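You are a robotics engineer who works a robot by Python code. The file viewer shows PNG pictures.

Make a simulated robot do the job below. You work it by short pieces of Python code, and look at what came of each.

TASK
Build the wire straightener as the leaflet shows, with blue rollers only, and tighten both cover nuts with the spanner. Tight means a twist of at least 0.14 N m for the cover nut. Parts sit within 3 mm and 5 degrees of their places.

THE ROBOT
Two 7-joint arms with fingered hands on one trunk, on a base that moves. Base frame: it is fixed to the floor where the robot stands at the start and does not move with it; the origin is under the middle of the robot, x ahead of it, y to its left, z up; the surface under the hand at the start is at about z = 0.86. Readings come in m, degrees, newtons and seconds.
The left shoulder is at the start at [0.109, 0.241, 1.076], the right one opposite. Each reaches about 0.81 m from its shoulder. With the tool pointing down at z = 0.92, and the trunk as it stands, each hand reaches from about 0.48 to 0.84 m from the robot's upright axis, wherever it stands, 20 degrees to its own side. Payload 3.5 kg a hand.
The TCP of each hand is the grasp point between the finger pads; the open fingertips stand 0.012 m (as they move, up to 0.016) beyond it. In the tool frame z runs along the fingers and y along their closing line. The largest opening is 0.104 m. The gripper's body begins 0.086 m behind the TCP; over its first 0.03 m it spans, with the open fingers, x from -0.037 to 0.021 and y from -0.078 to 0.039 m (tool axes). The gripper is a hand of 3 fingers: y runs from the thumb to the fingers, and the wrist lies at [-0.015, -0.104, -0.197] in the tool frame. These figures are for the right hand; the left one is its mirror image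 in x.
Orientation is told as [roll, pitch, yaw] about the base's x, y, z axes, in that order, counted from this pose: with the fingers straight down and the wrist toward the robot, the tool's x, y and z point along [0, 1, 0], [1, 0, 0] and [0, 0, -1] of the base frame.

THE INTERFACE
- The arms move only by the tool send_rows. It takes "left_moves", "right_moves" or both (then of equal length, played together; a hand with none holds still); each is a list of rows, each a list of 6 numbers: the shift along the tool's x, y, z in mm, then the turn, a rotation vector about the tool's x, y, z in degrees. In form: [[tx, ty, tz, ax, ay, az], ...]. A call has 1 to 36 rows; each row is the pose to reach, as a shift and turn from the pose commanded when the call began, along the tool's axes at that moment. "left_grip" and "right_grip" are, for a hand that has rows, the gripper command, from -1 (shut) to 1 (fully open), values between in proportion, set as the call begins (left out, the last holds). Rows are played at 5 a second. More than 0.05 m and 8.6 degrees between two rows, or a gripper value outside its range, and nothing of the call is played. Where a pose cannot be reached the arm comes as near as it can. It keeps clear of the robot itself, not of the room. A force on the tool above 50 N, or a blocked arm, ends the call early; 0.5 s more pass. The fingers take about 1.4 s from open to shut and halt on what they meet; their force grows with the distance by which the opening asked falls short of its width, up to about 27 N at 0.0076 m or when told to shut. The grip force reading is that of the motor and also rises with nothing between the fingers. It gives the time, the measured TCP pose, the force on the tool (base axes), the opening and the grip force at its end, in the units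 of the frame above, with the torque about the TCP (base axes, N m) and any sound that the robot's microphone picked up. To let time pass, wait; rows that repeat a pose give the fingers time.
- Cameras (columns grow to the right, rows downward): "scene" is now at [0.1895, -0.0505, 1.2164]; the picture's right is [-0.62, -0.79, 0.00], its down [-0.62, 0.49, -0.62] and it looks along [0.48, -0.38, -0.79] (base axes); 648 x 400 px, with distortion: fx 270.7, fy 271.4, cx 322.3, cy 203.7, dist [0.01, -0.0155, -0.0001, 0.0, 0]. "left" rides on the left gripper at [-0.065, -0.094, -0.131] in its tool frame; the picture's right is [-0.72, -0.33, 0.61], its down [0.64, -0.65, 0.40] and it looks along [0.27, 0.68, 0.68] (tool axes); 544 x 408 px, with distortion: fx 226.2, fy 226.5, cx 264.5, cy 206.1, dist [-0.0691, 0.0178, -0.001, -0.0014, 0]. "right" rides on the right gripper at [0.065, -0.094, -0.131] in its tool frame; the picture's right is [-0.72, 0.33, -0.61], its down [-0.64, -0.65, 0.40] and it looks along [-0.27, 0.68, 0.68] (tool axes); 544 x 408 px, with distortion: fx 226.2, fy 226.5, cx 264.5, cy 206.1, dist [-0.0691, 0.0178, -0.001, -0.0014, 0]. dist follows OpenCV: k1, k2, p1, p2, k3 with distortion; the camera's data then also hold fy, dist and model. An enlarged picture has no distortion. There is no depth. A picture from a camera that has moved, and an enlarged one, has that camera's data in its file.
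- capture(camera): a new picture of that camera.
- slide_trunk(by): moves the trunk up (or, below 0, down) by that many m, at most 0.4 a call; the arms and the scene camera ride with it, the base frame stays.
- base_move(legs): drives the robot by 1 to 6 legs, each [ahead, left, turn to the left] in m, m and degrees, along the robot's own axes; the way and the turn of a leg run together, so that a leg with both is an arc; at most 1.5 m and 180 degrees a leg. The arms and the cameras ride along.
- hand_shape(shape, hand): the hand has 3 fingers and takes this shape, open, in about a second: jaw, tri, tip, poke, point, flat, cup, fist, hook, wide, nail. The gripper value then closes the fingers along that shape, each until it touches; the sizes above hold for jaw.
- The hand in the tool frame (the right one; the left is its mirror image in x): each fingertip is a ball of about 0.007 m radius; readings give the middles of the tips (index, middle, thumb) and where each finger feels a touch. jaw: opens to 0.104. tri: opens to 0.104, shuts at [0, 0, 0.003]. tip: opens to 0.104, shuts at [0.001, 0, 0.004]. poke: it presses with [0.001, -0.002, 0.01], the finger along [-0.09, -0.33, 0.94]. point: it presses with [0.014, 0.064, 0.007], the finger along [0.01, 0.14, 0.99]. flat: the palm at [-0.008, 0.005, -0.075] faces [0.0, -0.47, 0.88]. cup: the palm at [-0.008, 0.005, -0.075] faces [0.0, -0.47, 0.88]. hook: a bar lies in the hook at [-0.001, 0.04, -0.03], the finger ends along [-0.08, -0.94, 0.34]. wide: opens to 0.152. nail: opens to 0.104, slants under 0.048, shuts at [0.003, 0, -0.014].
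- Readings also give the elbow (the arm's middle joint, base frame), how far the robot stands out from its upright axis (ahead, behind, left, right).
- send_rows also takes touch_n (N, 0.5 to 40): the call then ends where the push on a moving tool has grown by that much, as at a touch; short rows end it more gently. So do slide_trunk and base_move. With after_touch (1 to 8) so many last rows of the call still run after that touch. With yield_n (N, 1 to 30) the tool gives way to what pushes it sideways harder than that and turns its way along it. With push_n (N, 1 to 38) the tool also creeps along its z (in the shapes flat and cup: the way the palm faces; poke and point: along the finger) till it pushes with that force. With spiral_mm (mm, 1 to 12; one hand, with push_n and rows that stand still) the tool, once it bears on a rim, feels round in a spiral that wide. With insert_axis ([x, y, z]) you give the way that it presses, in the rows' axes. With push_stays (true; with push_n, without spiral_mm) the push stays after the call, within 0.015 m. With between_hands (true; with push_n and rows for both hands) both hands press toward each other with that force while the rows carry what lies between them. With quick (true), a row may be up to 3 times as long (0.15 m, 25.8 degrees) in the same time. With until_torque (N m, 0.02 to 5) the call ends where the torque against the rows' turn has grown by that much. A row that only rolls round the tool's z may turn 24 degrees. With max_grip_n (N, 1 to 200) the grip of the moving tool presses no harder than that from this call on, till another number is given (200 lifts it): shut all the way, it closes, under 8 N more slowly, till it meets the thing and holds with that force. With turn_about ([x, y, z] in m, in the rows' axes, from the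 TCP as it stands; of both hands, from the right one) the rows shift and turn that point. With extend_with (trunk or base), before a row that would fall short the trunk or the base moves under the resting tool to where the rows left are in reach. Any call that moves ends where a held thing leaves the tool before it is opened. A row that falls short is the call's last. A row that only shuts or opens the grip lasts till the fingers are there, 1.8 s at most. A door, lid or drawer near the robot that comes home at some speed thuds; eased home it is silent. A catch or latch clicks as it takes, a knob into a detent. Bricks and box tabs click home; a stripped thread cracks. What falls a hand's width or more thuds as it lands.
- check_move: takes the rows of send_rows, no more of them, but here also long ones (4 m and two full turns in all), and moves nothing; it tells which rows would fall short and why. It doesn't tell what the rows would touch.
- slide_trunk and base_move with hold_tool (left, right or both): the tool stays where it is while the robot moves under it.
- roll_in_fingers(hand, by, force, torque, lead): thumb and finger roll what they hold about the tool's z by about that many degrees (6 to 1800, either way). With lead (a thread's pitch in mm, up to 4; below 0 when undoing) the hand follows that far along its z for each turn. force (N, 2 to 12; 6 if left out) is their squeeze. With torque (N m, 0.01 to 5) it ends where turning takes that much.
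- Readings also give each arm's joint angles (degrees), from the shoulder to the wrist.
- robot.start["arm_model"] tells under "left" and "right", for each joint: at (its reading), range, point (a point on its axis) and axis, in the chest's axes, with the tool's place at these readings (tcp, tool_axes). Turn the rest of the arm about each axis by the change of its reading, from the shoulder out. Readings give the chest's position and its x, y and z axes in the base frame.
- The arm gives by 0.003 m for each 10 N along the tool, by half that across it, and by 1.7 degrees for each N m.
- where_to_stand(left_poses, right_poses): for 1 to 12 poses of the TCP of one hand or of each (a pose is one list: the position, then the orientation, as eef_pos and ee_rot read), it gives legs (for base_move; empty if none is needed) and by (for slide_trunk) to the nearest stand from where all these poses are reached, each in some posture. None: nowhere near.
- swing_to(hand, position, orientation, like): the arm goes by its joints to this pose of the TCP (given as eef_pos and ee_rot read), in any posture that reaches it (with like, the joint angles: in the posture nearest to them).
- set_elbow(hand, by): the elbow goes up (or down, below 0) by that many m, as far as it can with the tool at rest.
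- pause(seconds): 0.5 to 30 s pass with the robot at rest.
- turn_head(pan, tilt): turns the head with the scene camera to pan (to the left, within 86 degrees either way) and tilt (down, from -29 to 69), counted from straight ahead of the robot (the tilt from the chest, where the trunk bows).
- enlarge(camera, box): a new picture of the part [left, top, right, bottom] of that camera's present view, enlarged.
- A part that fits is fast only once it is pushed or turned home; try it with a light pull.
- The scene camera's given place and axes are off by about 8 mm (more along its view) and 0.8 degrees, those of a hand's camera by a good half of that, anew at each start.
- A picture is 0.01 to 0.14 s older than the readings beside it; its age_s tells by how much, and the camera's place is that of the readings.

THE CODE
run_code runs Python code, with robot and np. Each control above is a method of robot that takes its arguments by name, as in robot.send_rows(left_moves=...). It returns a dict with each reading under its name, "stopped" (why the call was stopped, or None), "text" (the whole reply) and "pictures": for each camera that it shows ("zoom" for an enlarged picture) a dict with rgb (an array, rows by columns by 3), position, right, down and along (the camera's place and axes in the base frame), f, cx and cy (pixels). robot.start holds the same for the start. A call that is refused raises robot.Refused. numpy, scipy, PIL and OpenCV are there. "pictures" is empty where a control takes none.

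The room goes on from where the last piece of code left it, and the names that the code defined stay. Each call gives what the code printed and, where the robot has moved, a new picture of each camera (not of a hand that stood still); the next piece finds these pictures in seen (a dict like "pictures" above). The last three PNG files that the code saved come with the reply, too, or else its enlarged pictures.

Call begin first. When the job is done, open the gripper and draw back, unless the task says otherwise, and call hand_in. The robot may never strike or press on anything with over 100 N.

Request:
begin()

```text
The code runs in /workdir/runs/start0.
time: 0.0
left_eef_pos: [0.4908, -0.0516, 1.2945]
left_ee_rot: [-0.1, 0.0, 0.1]
left_ft_force: [-0.3, -0.4, 0.4]
left_wrist_torque: [-0.03, 0.0, 0.02]
left_width: 0.1037
left_gripper_force: 0.1
left_shape: jaw
left_fingertips: [[-0.0058, 0.058, 0.0027], [0.0109, 0.0586, 0.0041], [0.0002, -0.0594, 0.0026]]
left_joint angles: [149.7, -16.4, -53.5, 33.6, 64.8, -115.1, 47.0]
left_elbow: [0.2939, 0.1323, 1.2906]
right_eef_pos: [0.4197, -0.3813, 1.1312]
right_ee_rot: [-0.1, 0.0, 0.1]
right_ft_force: [-0.8, 0.3, -0.6]
right_wrist_torque: [-0.02, -0.01, 0.0]
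right_width: 0.1034
right_gripper_force: 0.1
right_shape: jaw
right_fingertips: [[0.0066, 0.0577, 0.0038], [-0.0108, 0.0594, 0.0035], [-0.0004, -0.0596, 0.0017]]
right_joint angles: [105.4, 72.9, -32.0, 114.8, 90.4, -115.2, 36.7]
right_elbow: [0.2145, -0.5221, 1.1012]
trunk travel left (down, up): [-0.175, 0.579]
robot x, y, heading: [0.0007, 0.0053, -0.1]
stands out: [0.567, 0.24, 0.306, 0.597]
chest position: [0.089, -0.0003, 1.0822]
chest axes: [[0.9685, 0.0, -0.2489], [0.0, 1.0, 0.0], [0.2489, 0.0, 0.9685]]
head pan, tilt: [-38.2, 52.0]
at 0 s; pictures: scene, right, left
```

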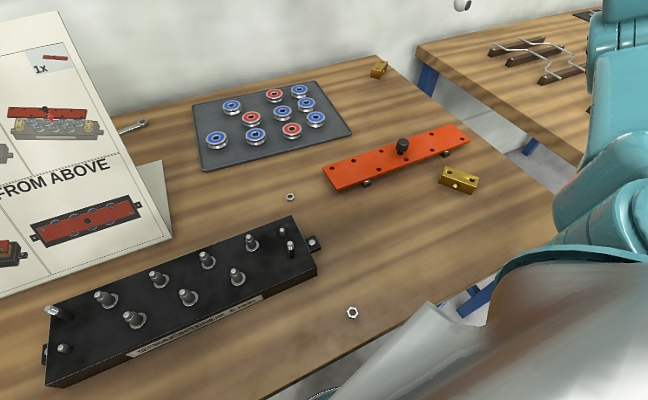

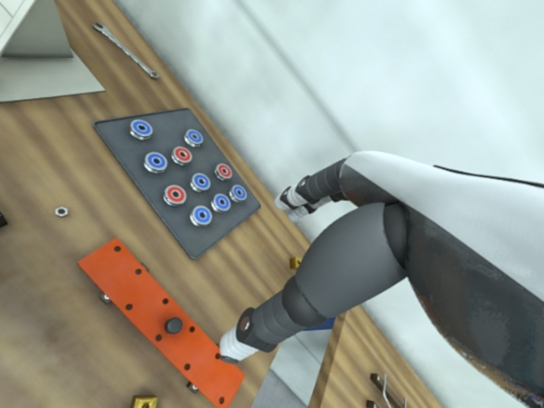

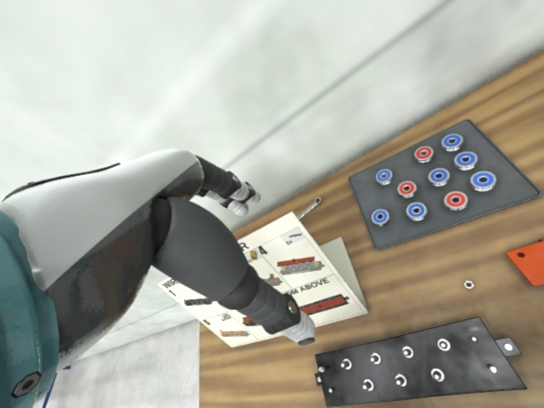

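```python
print(robot.start.keys())
print(robot.start['arm_model'])
r=robot.turn_head(pan=10,tilt=40)
print(r['text'])
print({k:v for k,v in r['pictures']['scene'].items() if k!='rgb'} if r['pictures'] else None)
```

```text
dict_keys(['stopped', 'text', 'time', 'left_eef_pos', 'left_ee_rot', 'left_ft_force', 'left_wrist_torque', 'left_width', 'left_gripper_force', 'left_shape', 'left_fingertips', 'left_joint angles', 'left_elbow', 'right_eef_pos', 'right_ee_rot', 'right_ft_force', 'right_wrist_torque', 'right_width', 'right_gripper_force', 'right_shape', 'right_fingertips', 'right_joint angles', 'right_elbow', 'trunk travel left (down, up)', 'robot x, y, heading', 'stands out', 'chest position', 'chest axes', 'head pan, tilt', 'pictures', 'arm_model'])
{'left': {'at': [149.74, -16.39, -53.5, 33.65, 64.77, -115.12, 47.0], 'range': [[-66.0, 170.0], [-23.0, 147.0], [-147.0, 147.0], [2.0, 144.0], [-164.0, 164.0], [-115.0, 115.0], [-172.0, 172.0]], 'point': [[0.02, 0.1735, 0.0], [0.02, 0.2405, 0.0], [0.0637, 0.215, 0.075], [0.1478, 0.1333, 0.2529], [0.1753, 0.0882, 0.3302], [0.1856, -0.0371, 0.4717], [0.2286, -0.0371, 0.4374]], 'axis': [[0.0, -1.0, 0.0], [-0.8637, 0.0, 0.5039], [-0.4835, 0.2822, -0.8286], [0.6097, -0.5707, -0.5501], [-0.0544, 0.6622, -0.7474], [-0.4554, -0.6826, -0.5716], [-0.7815, -0.0011, 0.624]], 'slides': [False, False, False, False, False, False, False], 'tcp': [0.3359, -0.052, 0.3066], 'tool_axes': [[-0.0013, 1.0, 0.0002], [0.9686, 0.0012, 0.2486], [0.2486, 0.0005, -0.9686]]}, 'right': {'at': [105.37, 72.92, -31.95, 114.78, 90.36, -115.17, 36.71], 'range': [[-66.0, 170.0], [-23.0, 147.0], [-147.0, 147.0], [2.0, 144.0], [-164.0, 164.0], [-115.0, 115.0], [-172.0, 172.0]], 'point': [[0.02, -0.1735, 0.0], [0.02, -0.2405, 0.0], [0.0456, -0.327, 0.007], [0.113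, -0.5243, 0.0508], [0.1342, -0.4991, 0.1384], [0.1569, -0.3966, 0.2959], [0.1999, -0.3966, 0.2616]], 'axis': [[0.0, -1.0, 0.0], [0.265, 0.0, -0.9643], [0.2833, -0.9559, 0.0778], [-0.9223, -0.2493, 0.2954], [0.12, 0.5418, 0.8319], [0.3732, -0.8011, 0.4679], [0.7816, -0.0002, -0.6238]], 'slides': [False, False, False, False, False, False, False], 'tcp': [0.3072, -0.3815, 0.1309], 'tool_axes': [[-0.0004, 1.0, -0.0008], [0.9685, 0.0006, 0.2488], [0.2488, -0.0007, -0.9685]]}}
time: 1.6
left_eef_pos: [0.4908, -0.0516, 1.2945]
left_ee_rot: [-0.1, 0.0, 0.1]
left_ft_force: [0.1, -1.2, 0.1]
left_wrist_torque: [0.04, -0.01, -0.02]
left_width: 0.1037
left_gripper_force: 0.0
left_shape: jaw
left_fingertips: [[-0.0058, 0.058, 0.0027], [0.0109, 0.0586, 0.0041], [0.0002, -0.0594, 0.0026]]
left_joint angles: [149.7, -16.4, -53.5, 33.6, 64.8, -115.1, 47.0]
left_elbow: [0.2939, 0.1323, 1.2906]
right_eef_pos: [0.4197, -0.3813, 1.1312]
right_ee_rot: [-0.1, 0.0, 0.1]
right_ft_force: [0.4, -0.2, 0.7]
right_wrist_torque: [0.0, -0.01, 0.01]
right_width: 0.1034
right_gripper_force: 0.1
right_shape: jaw
right_fingertips: [[0.0066, 0.0577, 0.0038], [-0.0108, 0.0594, 0.0035], [-0.0004, -0.0596, 0.0017]]
right_joint angles: [105.4, 72.9, -32.0, 114.8, 90.4, -115.2, 36.7]
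right_elbow: [0.2145, -0.5221, 1.1012]
trunk travel left (down, up): [-0.175, 0.579]
robot x, y, heading: [0.0007, 0.0053, -0.1]
stands out: [0.567, 0.24, 0.306, 0.597]
chest position: [0.089, -0.0003, 1.0822]
chest axes: [[0.9685, 0.0, -0.2489], [0.0, 1.0, 0.0], [0.2489, 0.0, 0.9685]]
head pan, tilt: [10.0, 40.1]
None
at 2 s; pictures: scene
```

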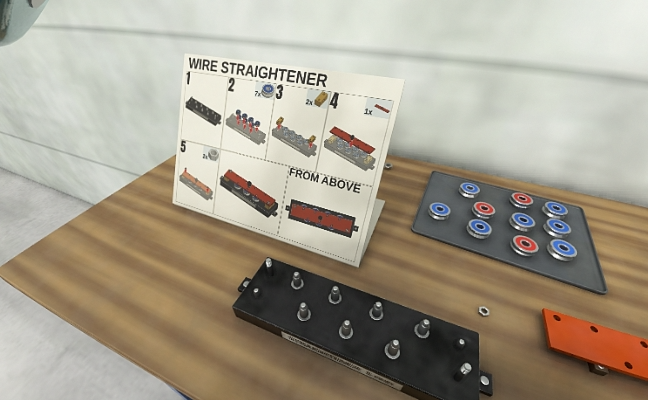

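```python
from PIL import Image
import cv2
def zoom(cam,box,name=None):
    r=robot.enlarge(camera=cam,box=box)
    p=r['pictures']['zoom']
    if name: Image.fromarray(p['rgb']).save(name)
    return p
p=zoom('scene',[170,60,290,160],'a.png');print(p['rgb'].shape,{k:v for k,v in p.items() if k!='rgb'})
p=zoom('scene',[270,75,400,180],'b.png')
p=zoom('scene',[170,140,380,260],'c.png')
print({k:v for k,v in seen['scene'].items() if k!='rgb'})
```

```text
(398, 648, 3) {'position': array([0.217 , 0.0161, 1.2346]), 'right': array([ 0.174 , -0.9847,  0.    ]), 'down': array([-0.6342, -0.1121, -0.765 ]), 'along': array([ 0.7534,  0.1331, -0.644 ]), 'f': 1079.1, 'cx': 691.7, 'cy': 571.1, 'age_s': 0.025}
{'position': array([0.217 , 0.0161, 1.2346]), 'right': array([ 0.174 , -0.9847,  0.    ]), 'down': array([-0.6342, -0.1121, -0.765 ]), 'along': array([ 0.7534,  0.1331, -0.644 ]), 'f': 270.7, 'cx': 322.3, 'cy': 203.7, 'fy': 271.4, 'dist': array([ 0.01  , -0.0155, -0.0001,  0.    ,  0.    ]), 'model': 'radial', 'age_s': 0.025}
at 2 s; pictures: a.png, b.png, c.png
```

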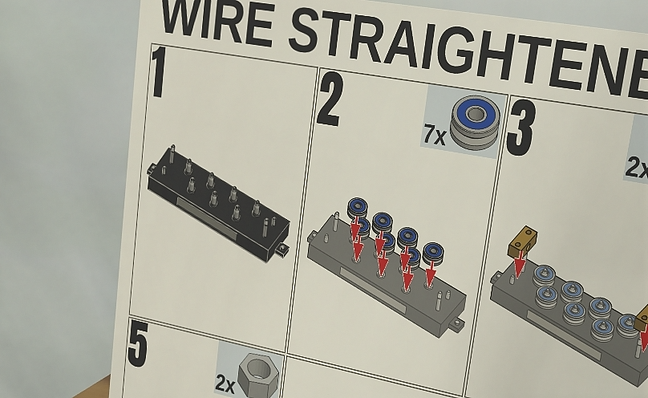

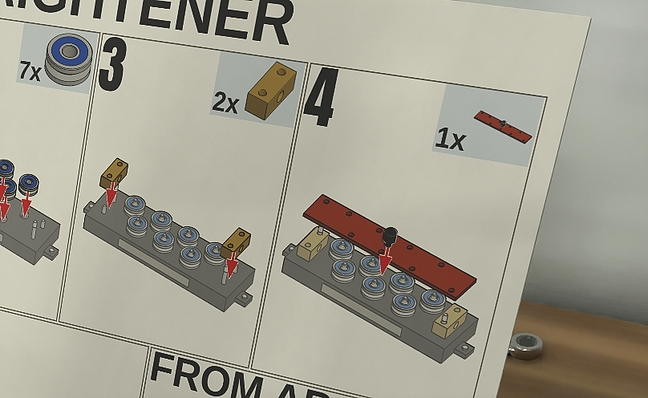

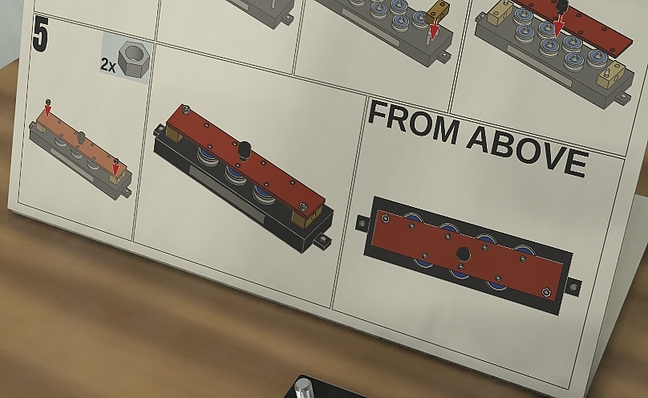

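```python
def zoom(cam,box,name=None,s=2):
    r=robot.enlarge(camera=cam,box=box)
    p=r['pictures']['zoom']
    if name: 
        im=Image.fromarray(p['rgb'])
        im.resize((int(im.width*s),int(im.height*s)),Image.BICUBIC).save(name)
    return p
p=zoom('scene',[265,85,335,165],'a.png')
p=zoom('scene',[315,120,385,175],'b.png')
p=zoom('scene',[282,190,365,242],'c.png')
```

```text
at 2 s; pictures: a.png, b.png, c.png
```

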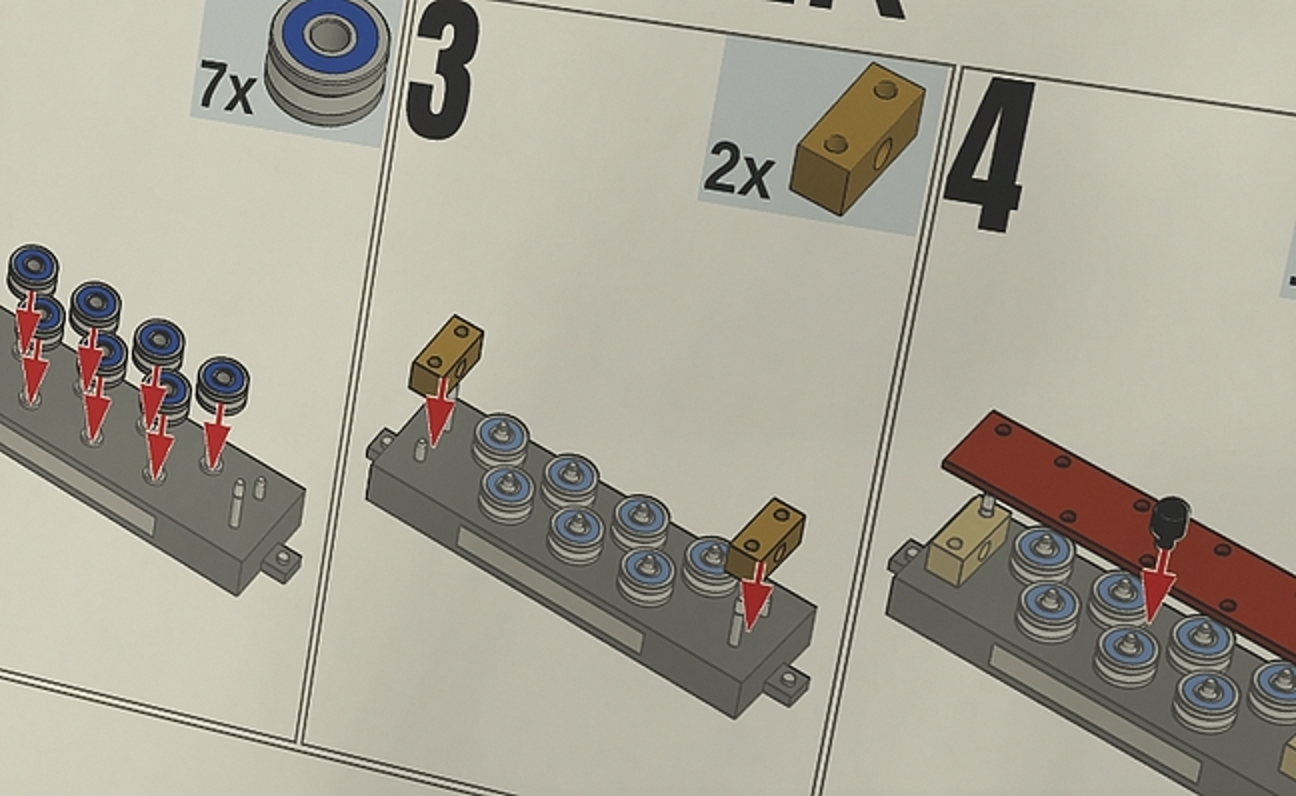

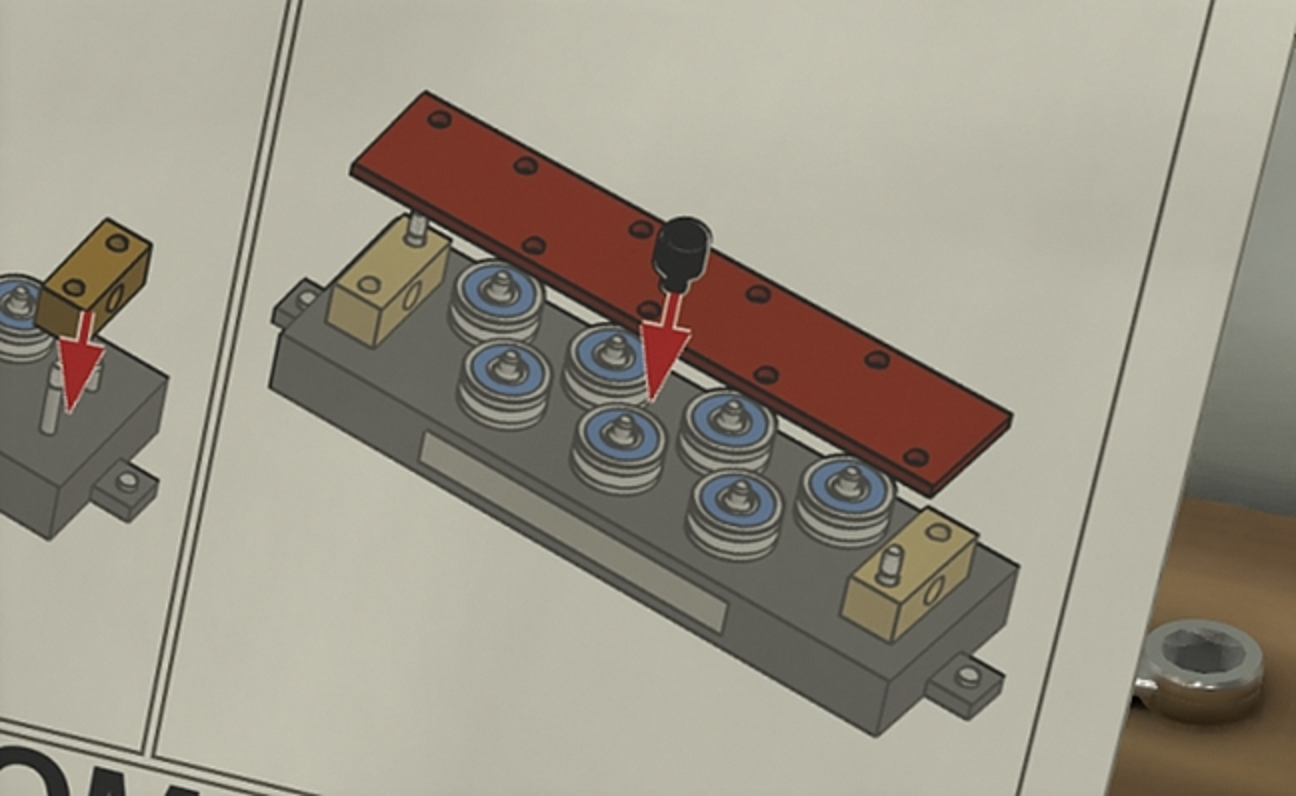

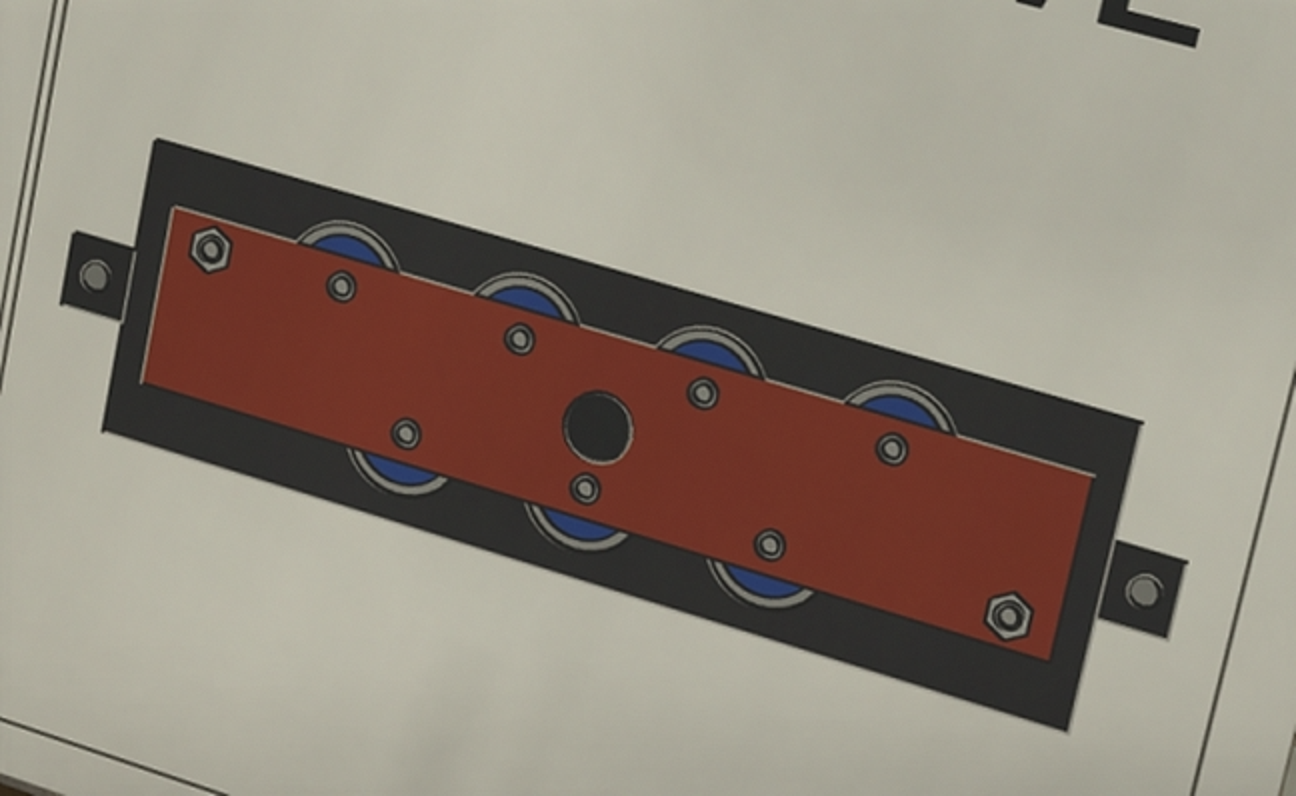

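```python
p=zoom('scene',[215,165,285,220],'a.png')
p=zoom('scene',[225,245,365,345],'b.png')
p=zoom('scene',[370,295,510,395],'c.png')
```

```text
at 2 s; pictures: a.png, b.png, c.png
```

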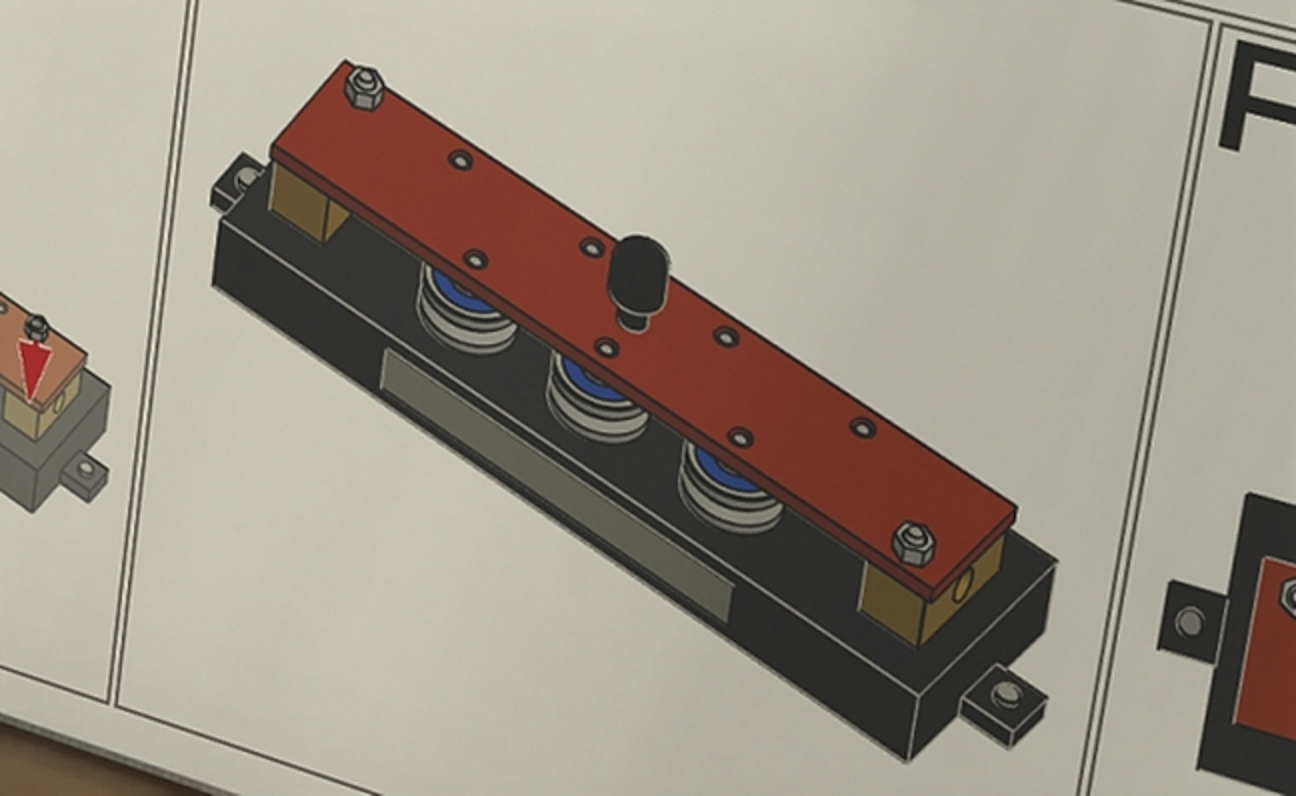

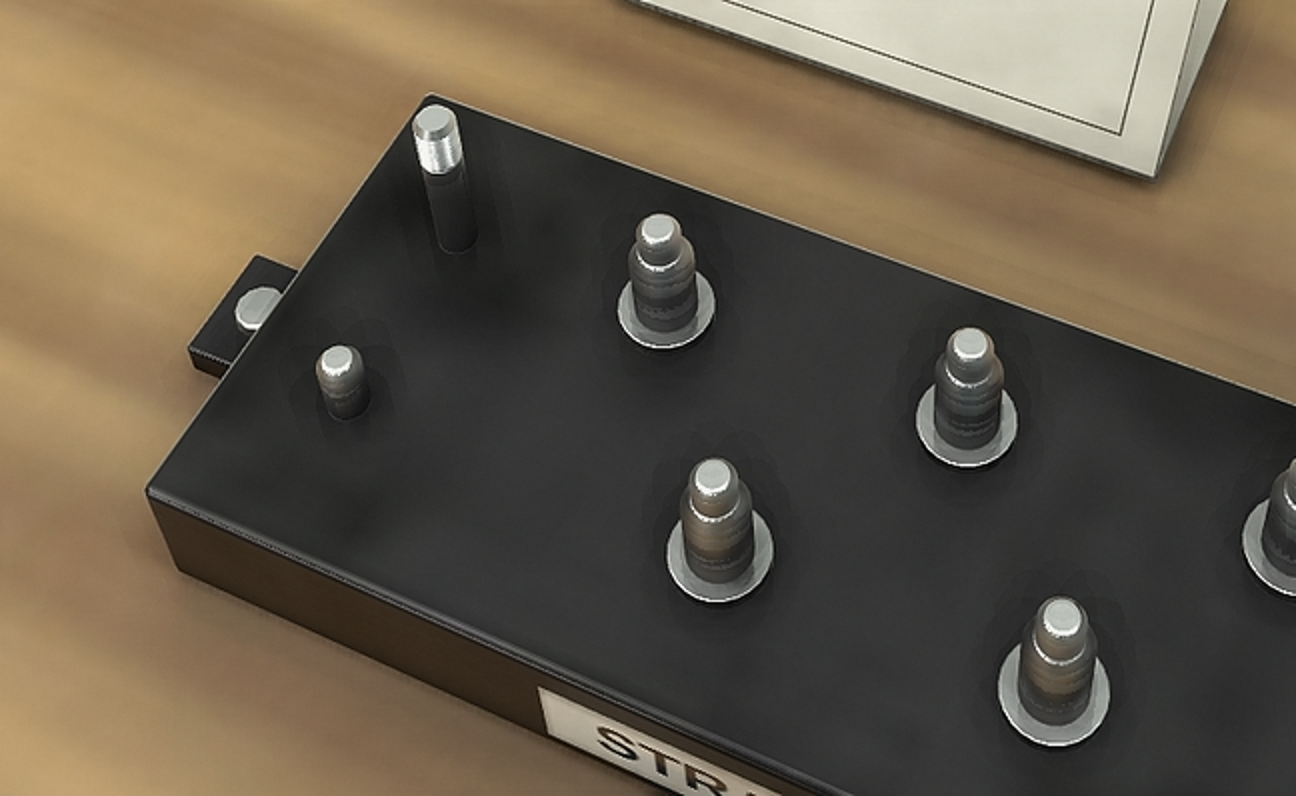

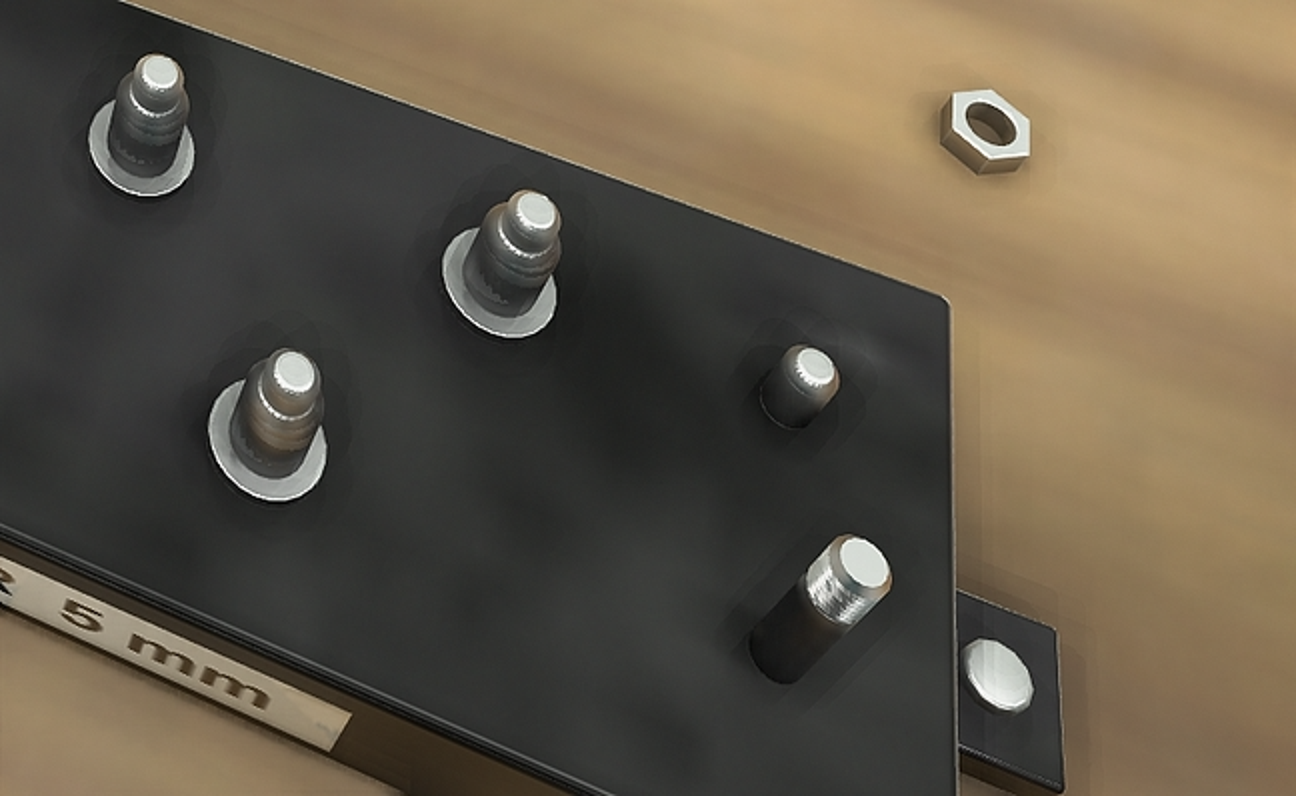

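```python
S0=robot.start['pictures']['scene']; S1=seen['scene']
r=robot.turn_head(pan=-40,tilt=42)
S2=robot.capture(camera='scene')['pictures']['scene']
Image.fromarray(S2['rgb']).resize((1296,800),Image.BICUBIC).save('a.png')
```

```text
at 3 s; pictures: scene, a.png
```

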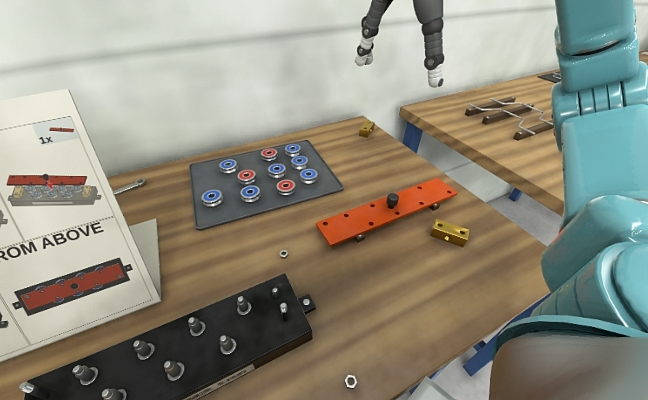

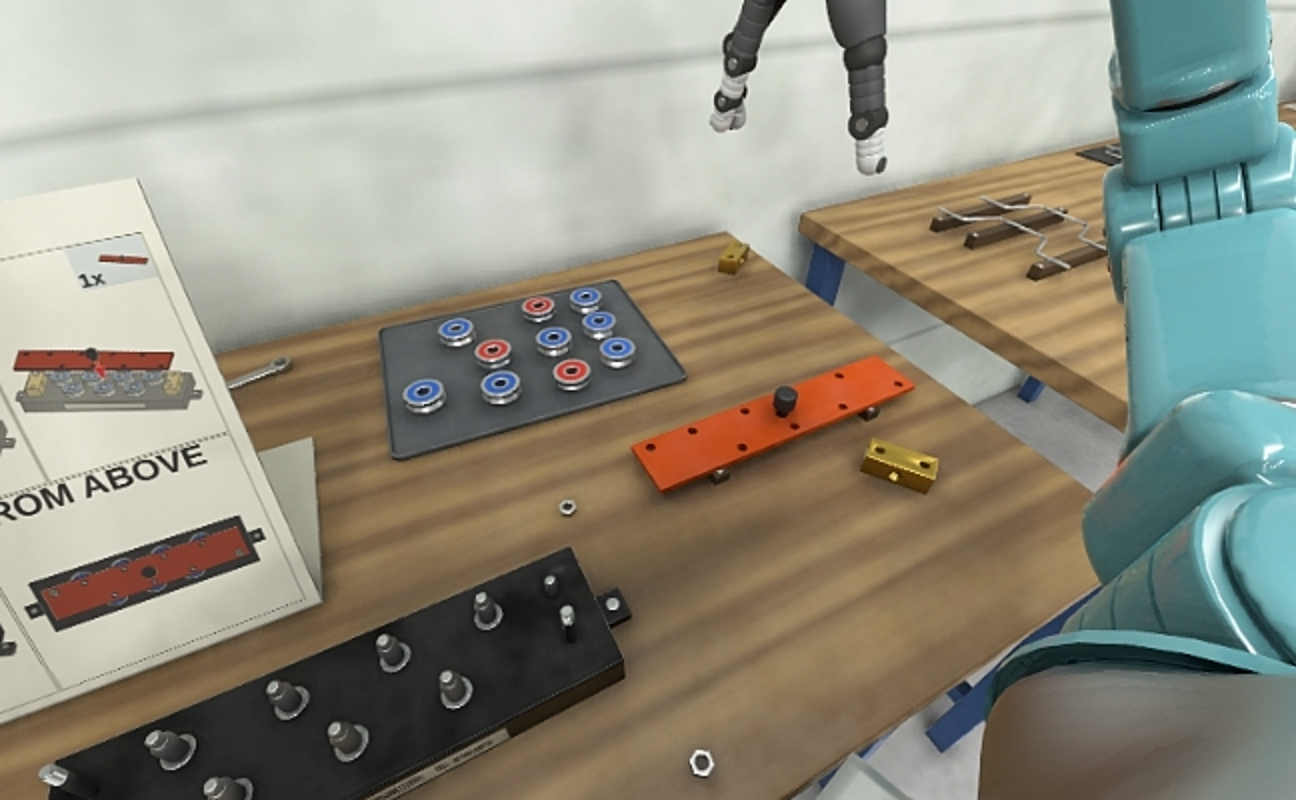

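```python
Za=zoom('scene',[185,135,345,235],'a.png')
Zb=zoom('scene',[310,165,480,260],'b.png')
Zc=zoom('right',[70,0,190,100],'c.png')
```

```text
at 3 s; pictures: a.png, b.png, c.png
```

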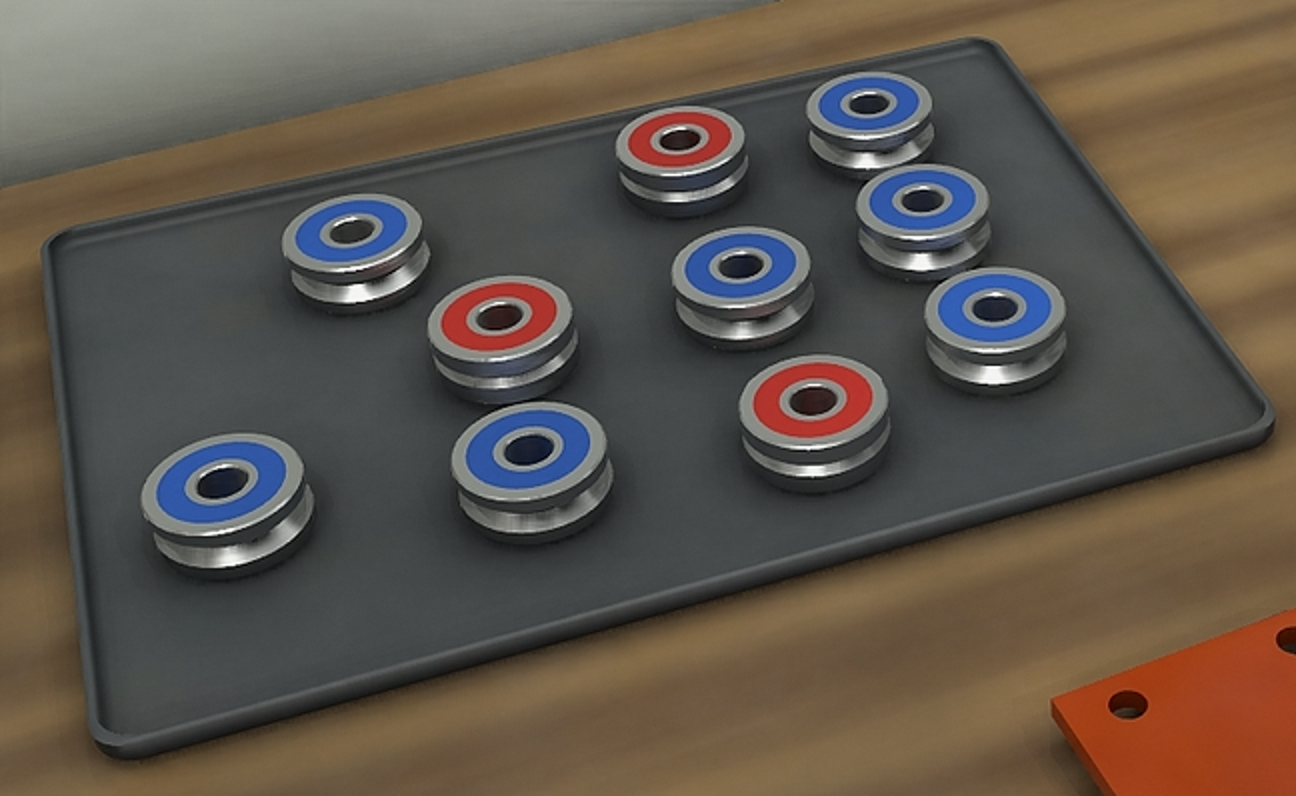

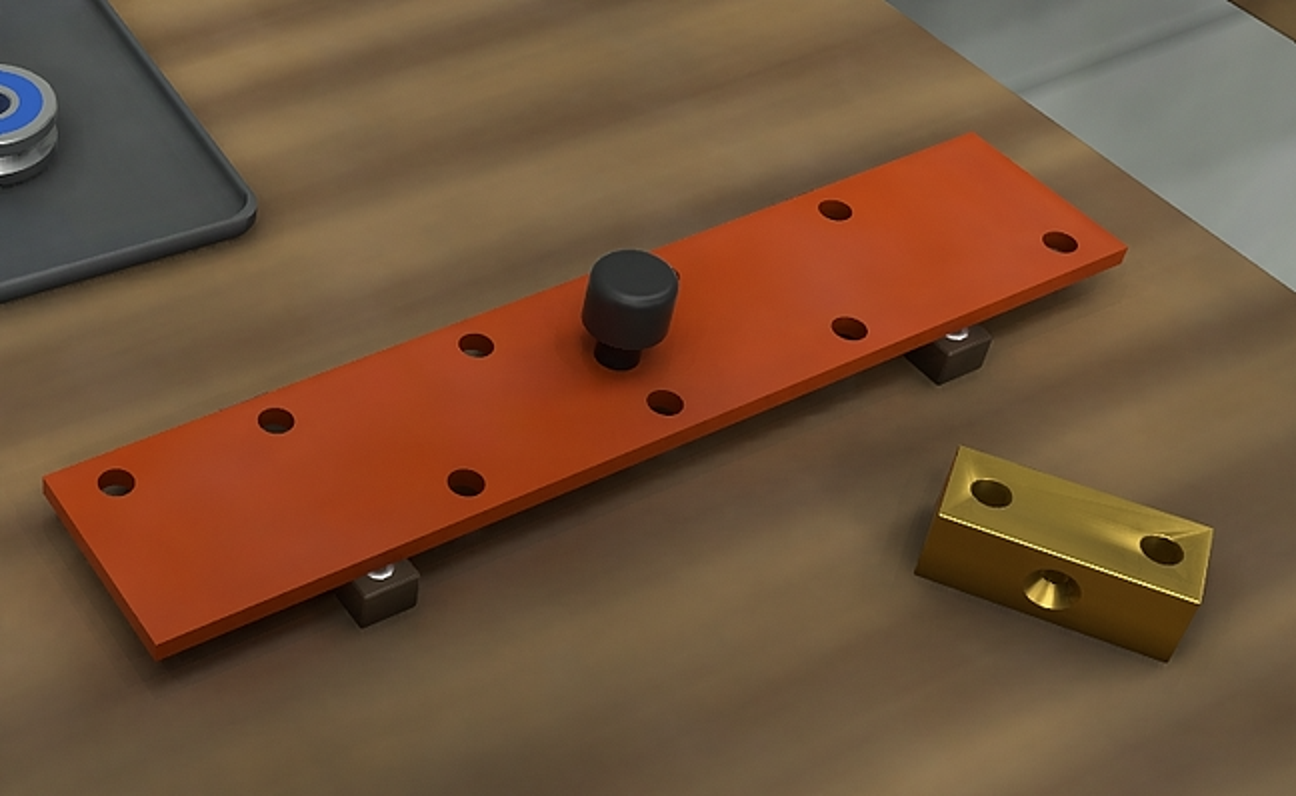

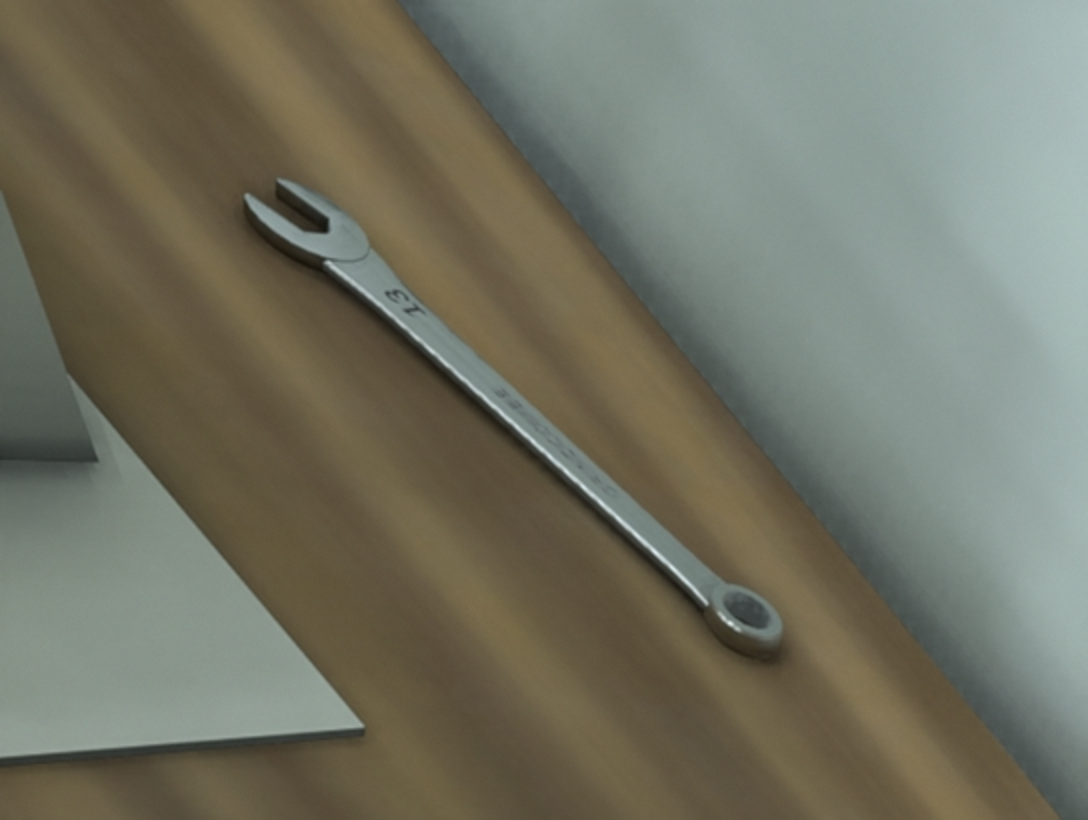

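```python
from scipy.spatial.transform import Rotation as Rot
np.set_printoptions(precision=4,suppress=True,linewidth=150)
def Kof(p):
    return np.array([[p['f'],0,p['cx']],[0,p.get('fy',p['f']),p['cy']],[0,0,1.]])
def Rc(p): 
    M=np.array([p['right'],p['down'],p['along']],float).T
    u,s,vt=np.linalg.svd(M); return u@vt
def ray(p,u,v):
    if 'dist' in p:
        x=cv2.undistortPoints(np.array([[[u,v]]],float),Kof(p),np.array(p['dist'],float))[0,0]
    else: x=[(u-p['cx'])/p['f'],(v-p['cy'])/p['f']]
    d=Rc(p)@np.array([x[0],x[1],1.]); return np.array(p['position'],float),d/np.linalg.norm(d)
def hit(p,u,v,z):
    o,d=ray(p,u,v); return o+d*(z-o[2])/d[2]
def proj(p,X):
    X=np.atleast_2d(np.array(X,float)); c=(X-np.array(p['position']))@Rc(p)
    uv,_=cv2.projectPoints(c,np.zeros(3),np.zeros(3),Kof(p),np.array(p.get('dist',np.zeros(5)),float))
    return uv[:,0,:].squeeze()
def tri(rays):
    A=np.zeros((3,3));b=np.zeros(3)
    for o,d in rays:
        M=np.eye(3)-np.outer(d,d);A+=M;b+=M@o
    X=np.linalg.solve(A,b); return X,[np.linalg.norm(np.cross(X-o,d)) for o,d in rays]
R0=np.array([[0,1,0],[1,0,0],[0,0,-1.]]).T
def Rt(rpy): return Rot.from_euler('xyz',rpy,degrees=True).as_matrix()@R0
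def rpy_of(R): return Rot.from_matrix(R@R0.T).as_euler('xyz',degrees=True)
def h2(p,u,v,z): return hit(p,(u+.5)/2-.5,(v+.5)/2-.5,z)
print('rollers'); 
for uv in [(222,481),(528,449),(352,230),(741,264),(995,307),(923,199),(869,103),(500,316),(814,399),(680,138)]: print(h2(Za,*uv,0.878))
print('tray',[h2(Za,*uv,0.865) for uv in [(100,750),(1275,425),(980,38),(45,240)]])
print('cover',[h2(Zb,*uv,0.878) for uv in [(45,478),(158,645),(1127,249),(974,133)]])
print('block',[h2(Zb,*uv,0.884) for uv in [(991,492),(1161,549)]])
print('block2',h2(S2,733,252,0.884))
print('nuts',h2(S2,567,507,0.866),h2(S2,701,763,0.866))
print('spanner',h2(Zc,290,210,0.865),h2(Zc,745,606,0.868))
print('base',[hit(S1,*uv,0.89) for uv in [(233,305),(267,257),(478,333)]])
print('leaflet',[hit(S1,*uv,0.86) for uv in [(172,203),(358,267),(385,200)]])
print('table',[h2(S2,*uv,0.86) for uv in [(728,232),(1090,492),(790,800),(220,355)]],hit(S1,0,277,.86))
```

```text
rollers
[ 0.6578 -0.1547  0.878 ]
[ 0.6195 -0.2202  0.878 ]
[ 0.7421 -0.23    0.878 ]
[ 0.6547 -0.3075  0.878 ]
[ 0.5916 -0.3503  0.878 ]
[ 0.6485 -0.3674  0.878 ]
[ 0.7039 -0.387   0.878 ]
[ 0.6762 -0.2426  0.878 ]
[ 0.5896 -0.2883  0.878 ]
[ 0.7243 -0.3301  0.878 ]
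tray [array([ 0.6011, -0.0978,  0.865 ]), array([ 0.5148, -0.3858,  0.865 ]), array([ 0.7335, -0.4531,  0.865 ]), array([ 0.8163, -0.1632,  0.865 ])]
cover [array([ 0.4634, -0.2678,  0.878 ]), array([ 0.4083, -0.255 ,  0.878 ]), array([ 0.3439, -0.5424,  0.878 ]), array([ 0.3992, -0.5568,  0.878 ])]
block [array([ 0.3152, -0.4289,  0.884 ]), array([ 0.2808, -0.4426,  0.884 ])]
block2 [ 0.661  -0.6089  0.884 ]
nuts [ 0.4531 -0.189   0.866 ] [ 0.2484 -0.1455  0.866 ]
spanner [0.8018 0.0881 0.865 ] [ 0.8091 -0.0605  0.868 ]
base [array([0.3875, 0.1703, 0.89  ]), array([0.4745, 0.1515, 0.89  ]), array([ 0.4055, -0.1501,  0.89  ])]
leaflet [array([0.6012, 0.4124, 0.86  ]), array([0.5033, 0.0057, 0.86  ]), array([ 0.6913, -0.0391,  0.86  ])]
table [array([ 0.7462, -0.6917,  0.86  ]), array([ 0.1775, -0.5507,  0.86  ]), array([ 0.2036, -0.1729,  0.86  ]), array([ 0.8931, -0.0066,  0.86  ])] [0.3774 0.5859 0.86  ]
at 3 s; pictures: none, as the robot has not moved
```

```python
import time
P=[[0.44,0.10,0.92,0,0,-13],[0.36,-0.06,0.92,0,0,-13],[0.742,-0.23,0.88,0,0,-13],[0.70,-0.387,0.88,0,0,-13],[0.59,-0.35,0.88,0,0,-13],[0.44,0.10,0.99,0,0,-13],[0.36,-0.06,0.99,0,0,-13]]
r=robot.where_to_stand(right_poses=P);print(r['text'] if r else r)
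r=robot.where_to_stand(right_poses=P[:2]);print(r['text'] if r else r)
for y in (-60,30,77):
    r=robot.where_to_stand(right_poses=[p[:5]+[y] for p in P]);print(y,r['text'] if r else r)
```

```text
legs: []
by: 0.0
legs: []
by: 0.0
-60 legs: [[0.0, -0.075, 0.0], [0.0, 0.0, 30.0]]
by: 0.0
30 legs: [[0.0, -0.225, 0.0], [0.0, 0.0, 30.0]]
by: 0.1
77 legs: [[0.075, -0.225, 0.0], [0.0, 0.0, 30.0]]
by: 0.2
at 3 s; pictures: scene
```

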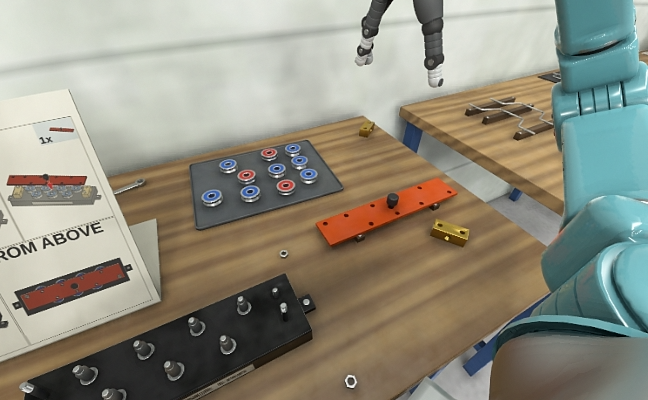

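```python
from scipy.optimize import least_squares
AM=robot.start['arm_model']
def fk(hand,q,full=False):
    m=AM[hand]; R=np.eye(3); t=np.zeros(3); pts=[]
    for i in range(7):
        a=np.array(m['axis'][i]);a=a/np.linalg.norm(a); p=np.array(m['point'][i])
        Ri=Rot.from_rotvec(a*np.radians(q[i]-m['at'][i])).as_matrix()
        pts.append(R@p+t)
        t=t+R@(p-Ri@p); R=R@Ri
    P=R@np.array(m['tcp'])+t; Rr=R@np.array(m['tool_axes']).T
    return (P,Rr,pts) if full else (P,Rr)
def chest(st): return np.array(st['chest position']),np.array(st['chest axes']).T
def ik(hand,pos,R,cp,cR,q0,w=1e-4):
    rg=np.array(AM[hand]['range']); mid=rg.mean(1); hw=(rg[:,1]-rg[:,0])/2
    pc=cR.T@(np.array(pos)-cp); Rch=cR.T@R
    def f(q):
        P,Rr=fk(hand,q)
        return np.r_[(P-pc),0.2*Rot.from_matrix(Rr@Rch.T).as_rotvec(),w*10*((q-mid)/hw)**3]
    s=least_squares(f,np.clip(q0,rg[:,0]+.1,rg[:,1]-.1),bounds=(rg[:,0],rg[:,1]),x_scale=50,max_nfev=60)
    q=s.x; return q,np.linalg.norm(s.fun[:6]),np.min(np.minimum(q-rg[:,0],rg[:,1]-q))
st=robot.start
cp,cR=chest(st)
P,Rr=fk('right',st['right_joint angles']);print(cp+cR@P,rpy_of(cR@Rr))
q0=np.array(st['right_joint angles'])
for dz,cRR in [(0,cR),(0.15,cR),(0.3,cR)]:
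  print('dz',dz)
  for x in (0.4,0.5,0.6,0.7,0.8):
    s=''
    for y in (0.1,0,-0.15,-0.3):
        q,e,m=ik('right',[x,y,0.92],Rt([0,0,0]),cp+[0,0,dz],cRR,q0)
        s+=f'  ({e*1000:4.0f},{m:3.0f})'
    print(x,s,q.round())
```

```text
[ 0.419  -0.3816  1.1323] [-0.0782  0.0641  0.0922]
dz 0
0.4   (   0, 15)  (   0, 14)  (  20,  0)  (  20,  0) [ 84.  88. -56. 144.  74. -79.  57.]
0.5   (   0, 19)  (   0, 30)  (   0, 14)  (   0, 14) [ 98.  75. -74. 130.  64. -77.  56.]
0.6   (   0, 17)  (   0, 34)  (   0, 33)  (   0, 38) [ 95.  60. -71. 106.  63. -76.  46.]
0.7   (   5,  0)  (   0, 25)  (   0, 42)  (   0, 41) [ 94.  42. -63.  75.  59. -74.  30.]
0.8   (  65,  0)  (  34,  8)  (   7,  9)  (   7,  9) [103.  10. -25.  11.  29. -61.  -5.]
dz 0.15
0.4   (   0, 15)  (   0, 18)  (   4,  0)  (   4,  0) [ 42.  85. -56. 144.  28. -62.  73.]
0.5   (   0, 19)  (   0, 27)  (   0, 18)  (   0, 18) [ 44.  67. -45. 126.  37. -69.  55.]
0.6   (   0, 16)  (   0, 35)  (   0, 41)  (   0, 42) [ 71.  57. -66. 102.  45. -62.  49.]
0.7   (  11,  0)  (   0, 23)  (   0, 47)  (   0, 57) [ 77.  40. -63.  71.  49. -58.  31.]
0.8   (  76,  1)  (  43,  8)  (  15,  9)  (  14,  9) [ 92.  12. -80.  11.  81. -40.  -1.]
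dz 0.3
0.4   (   0, 18)  (   0, 24)  (   0, 21)  (   0, 21) [  9.  63. -41. 123.   4. -52.  67.]
0.5   (   0, 16)  (   0, 34)  (   0, 38)  (   0, 38) [ 32.  55. -50. 106.  18. -51.  56.]
0.6   (   0,  5)  (   0, 28)  (   0, 51)  (   0, 61) [ 48.  43. -53.  83.  29. -48.  42.]
0.7   (  48,  0)  (  11,  6)  (   0, 35)  (   0, 43) [ 68.  28. -68.  45.  48. -36.  26.]
0.8   ( 117,  3)  (  84,  9)  (  54,  9)  (  54,  9) [ 77.  11. -70.  11.  66. -22.   4.]
at 3 s; pictures: none, as the robot has not moved
```

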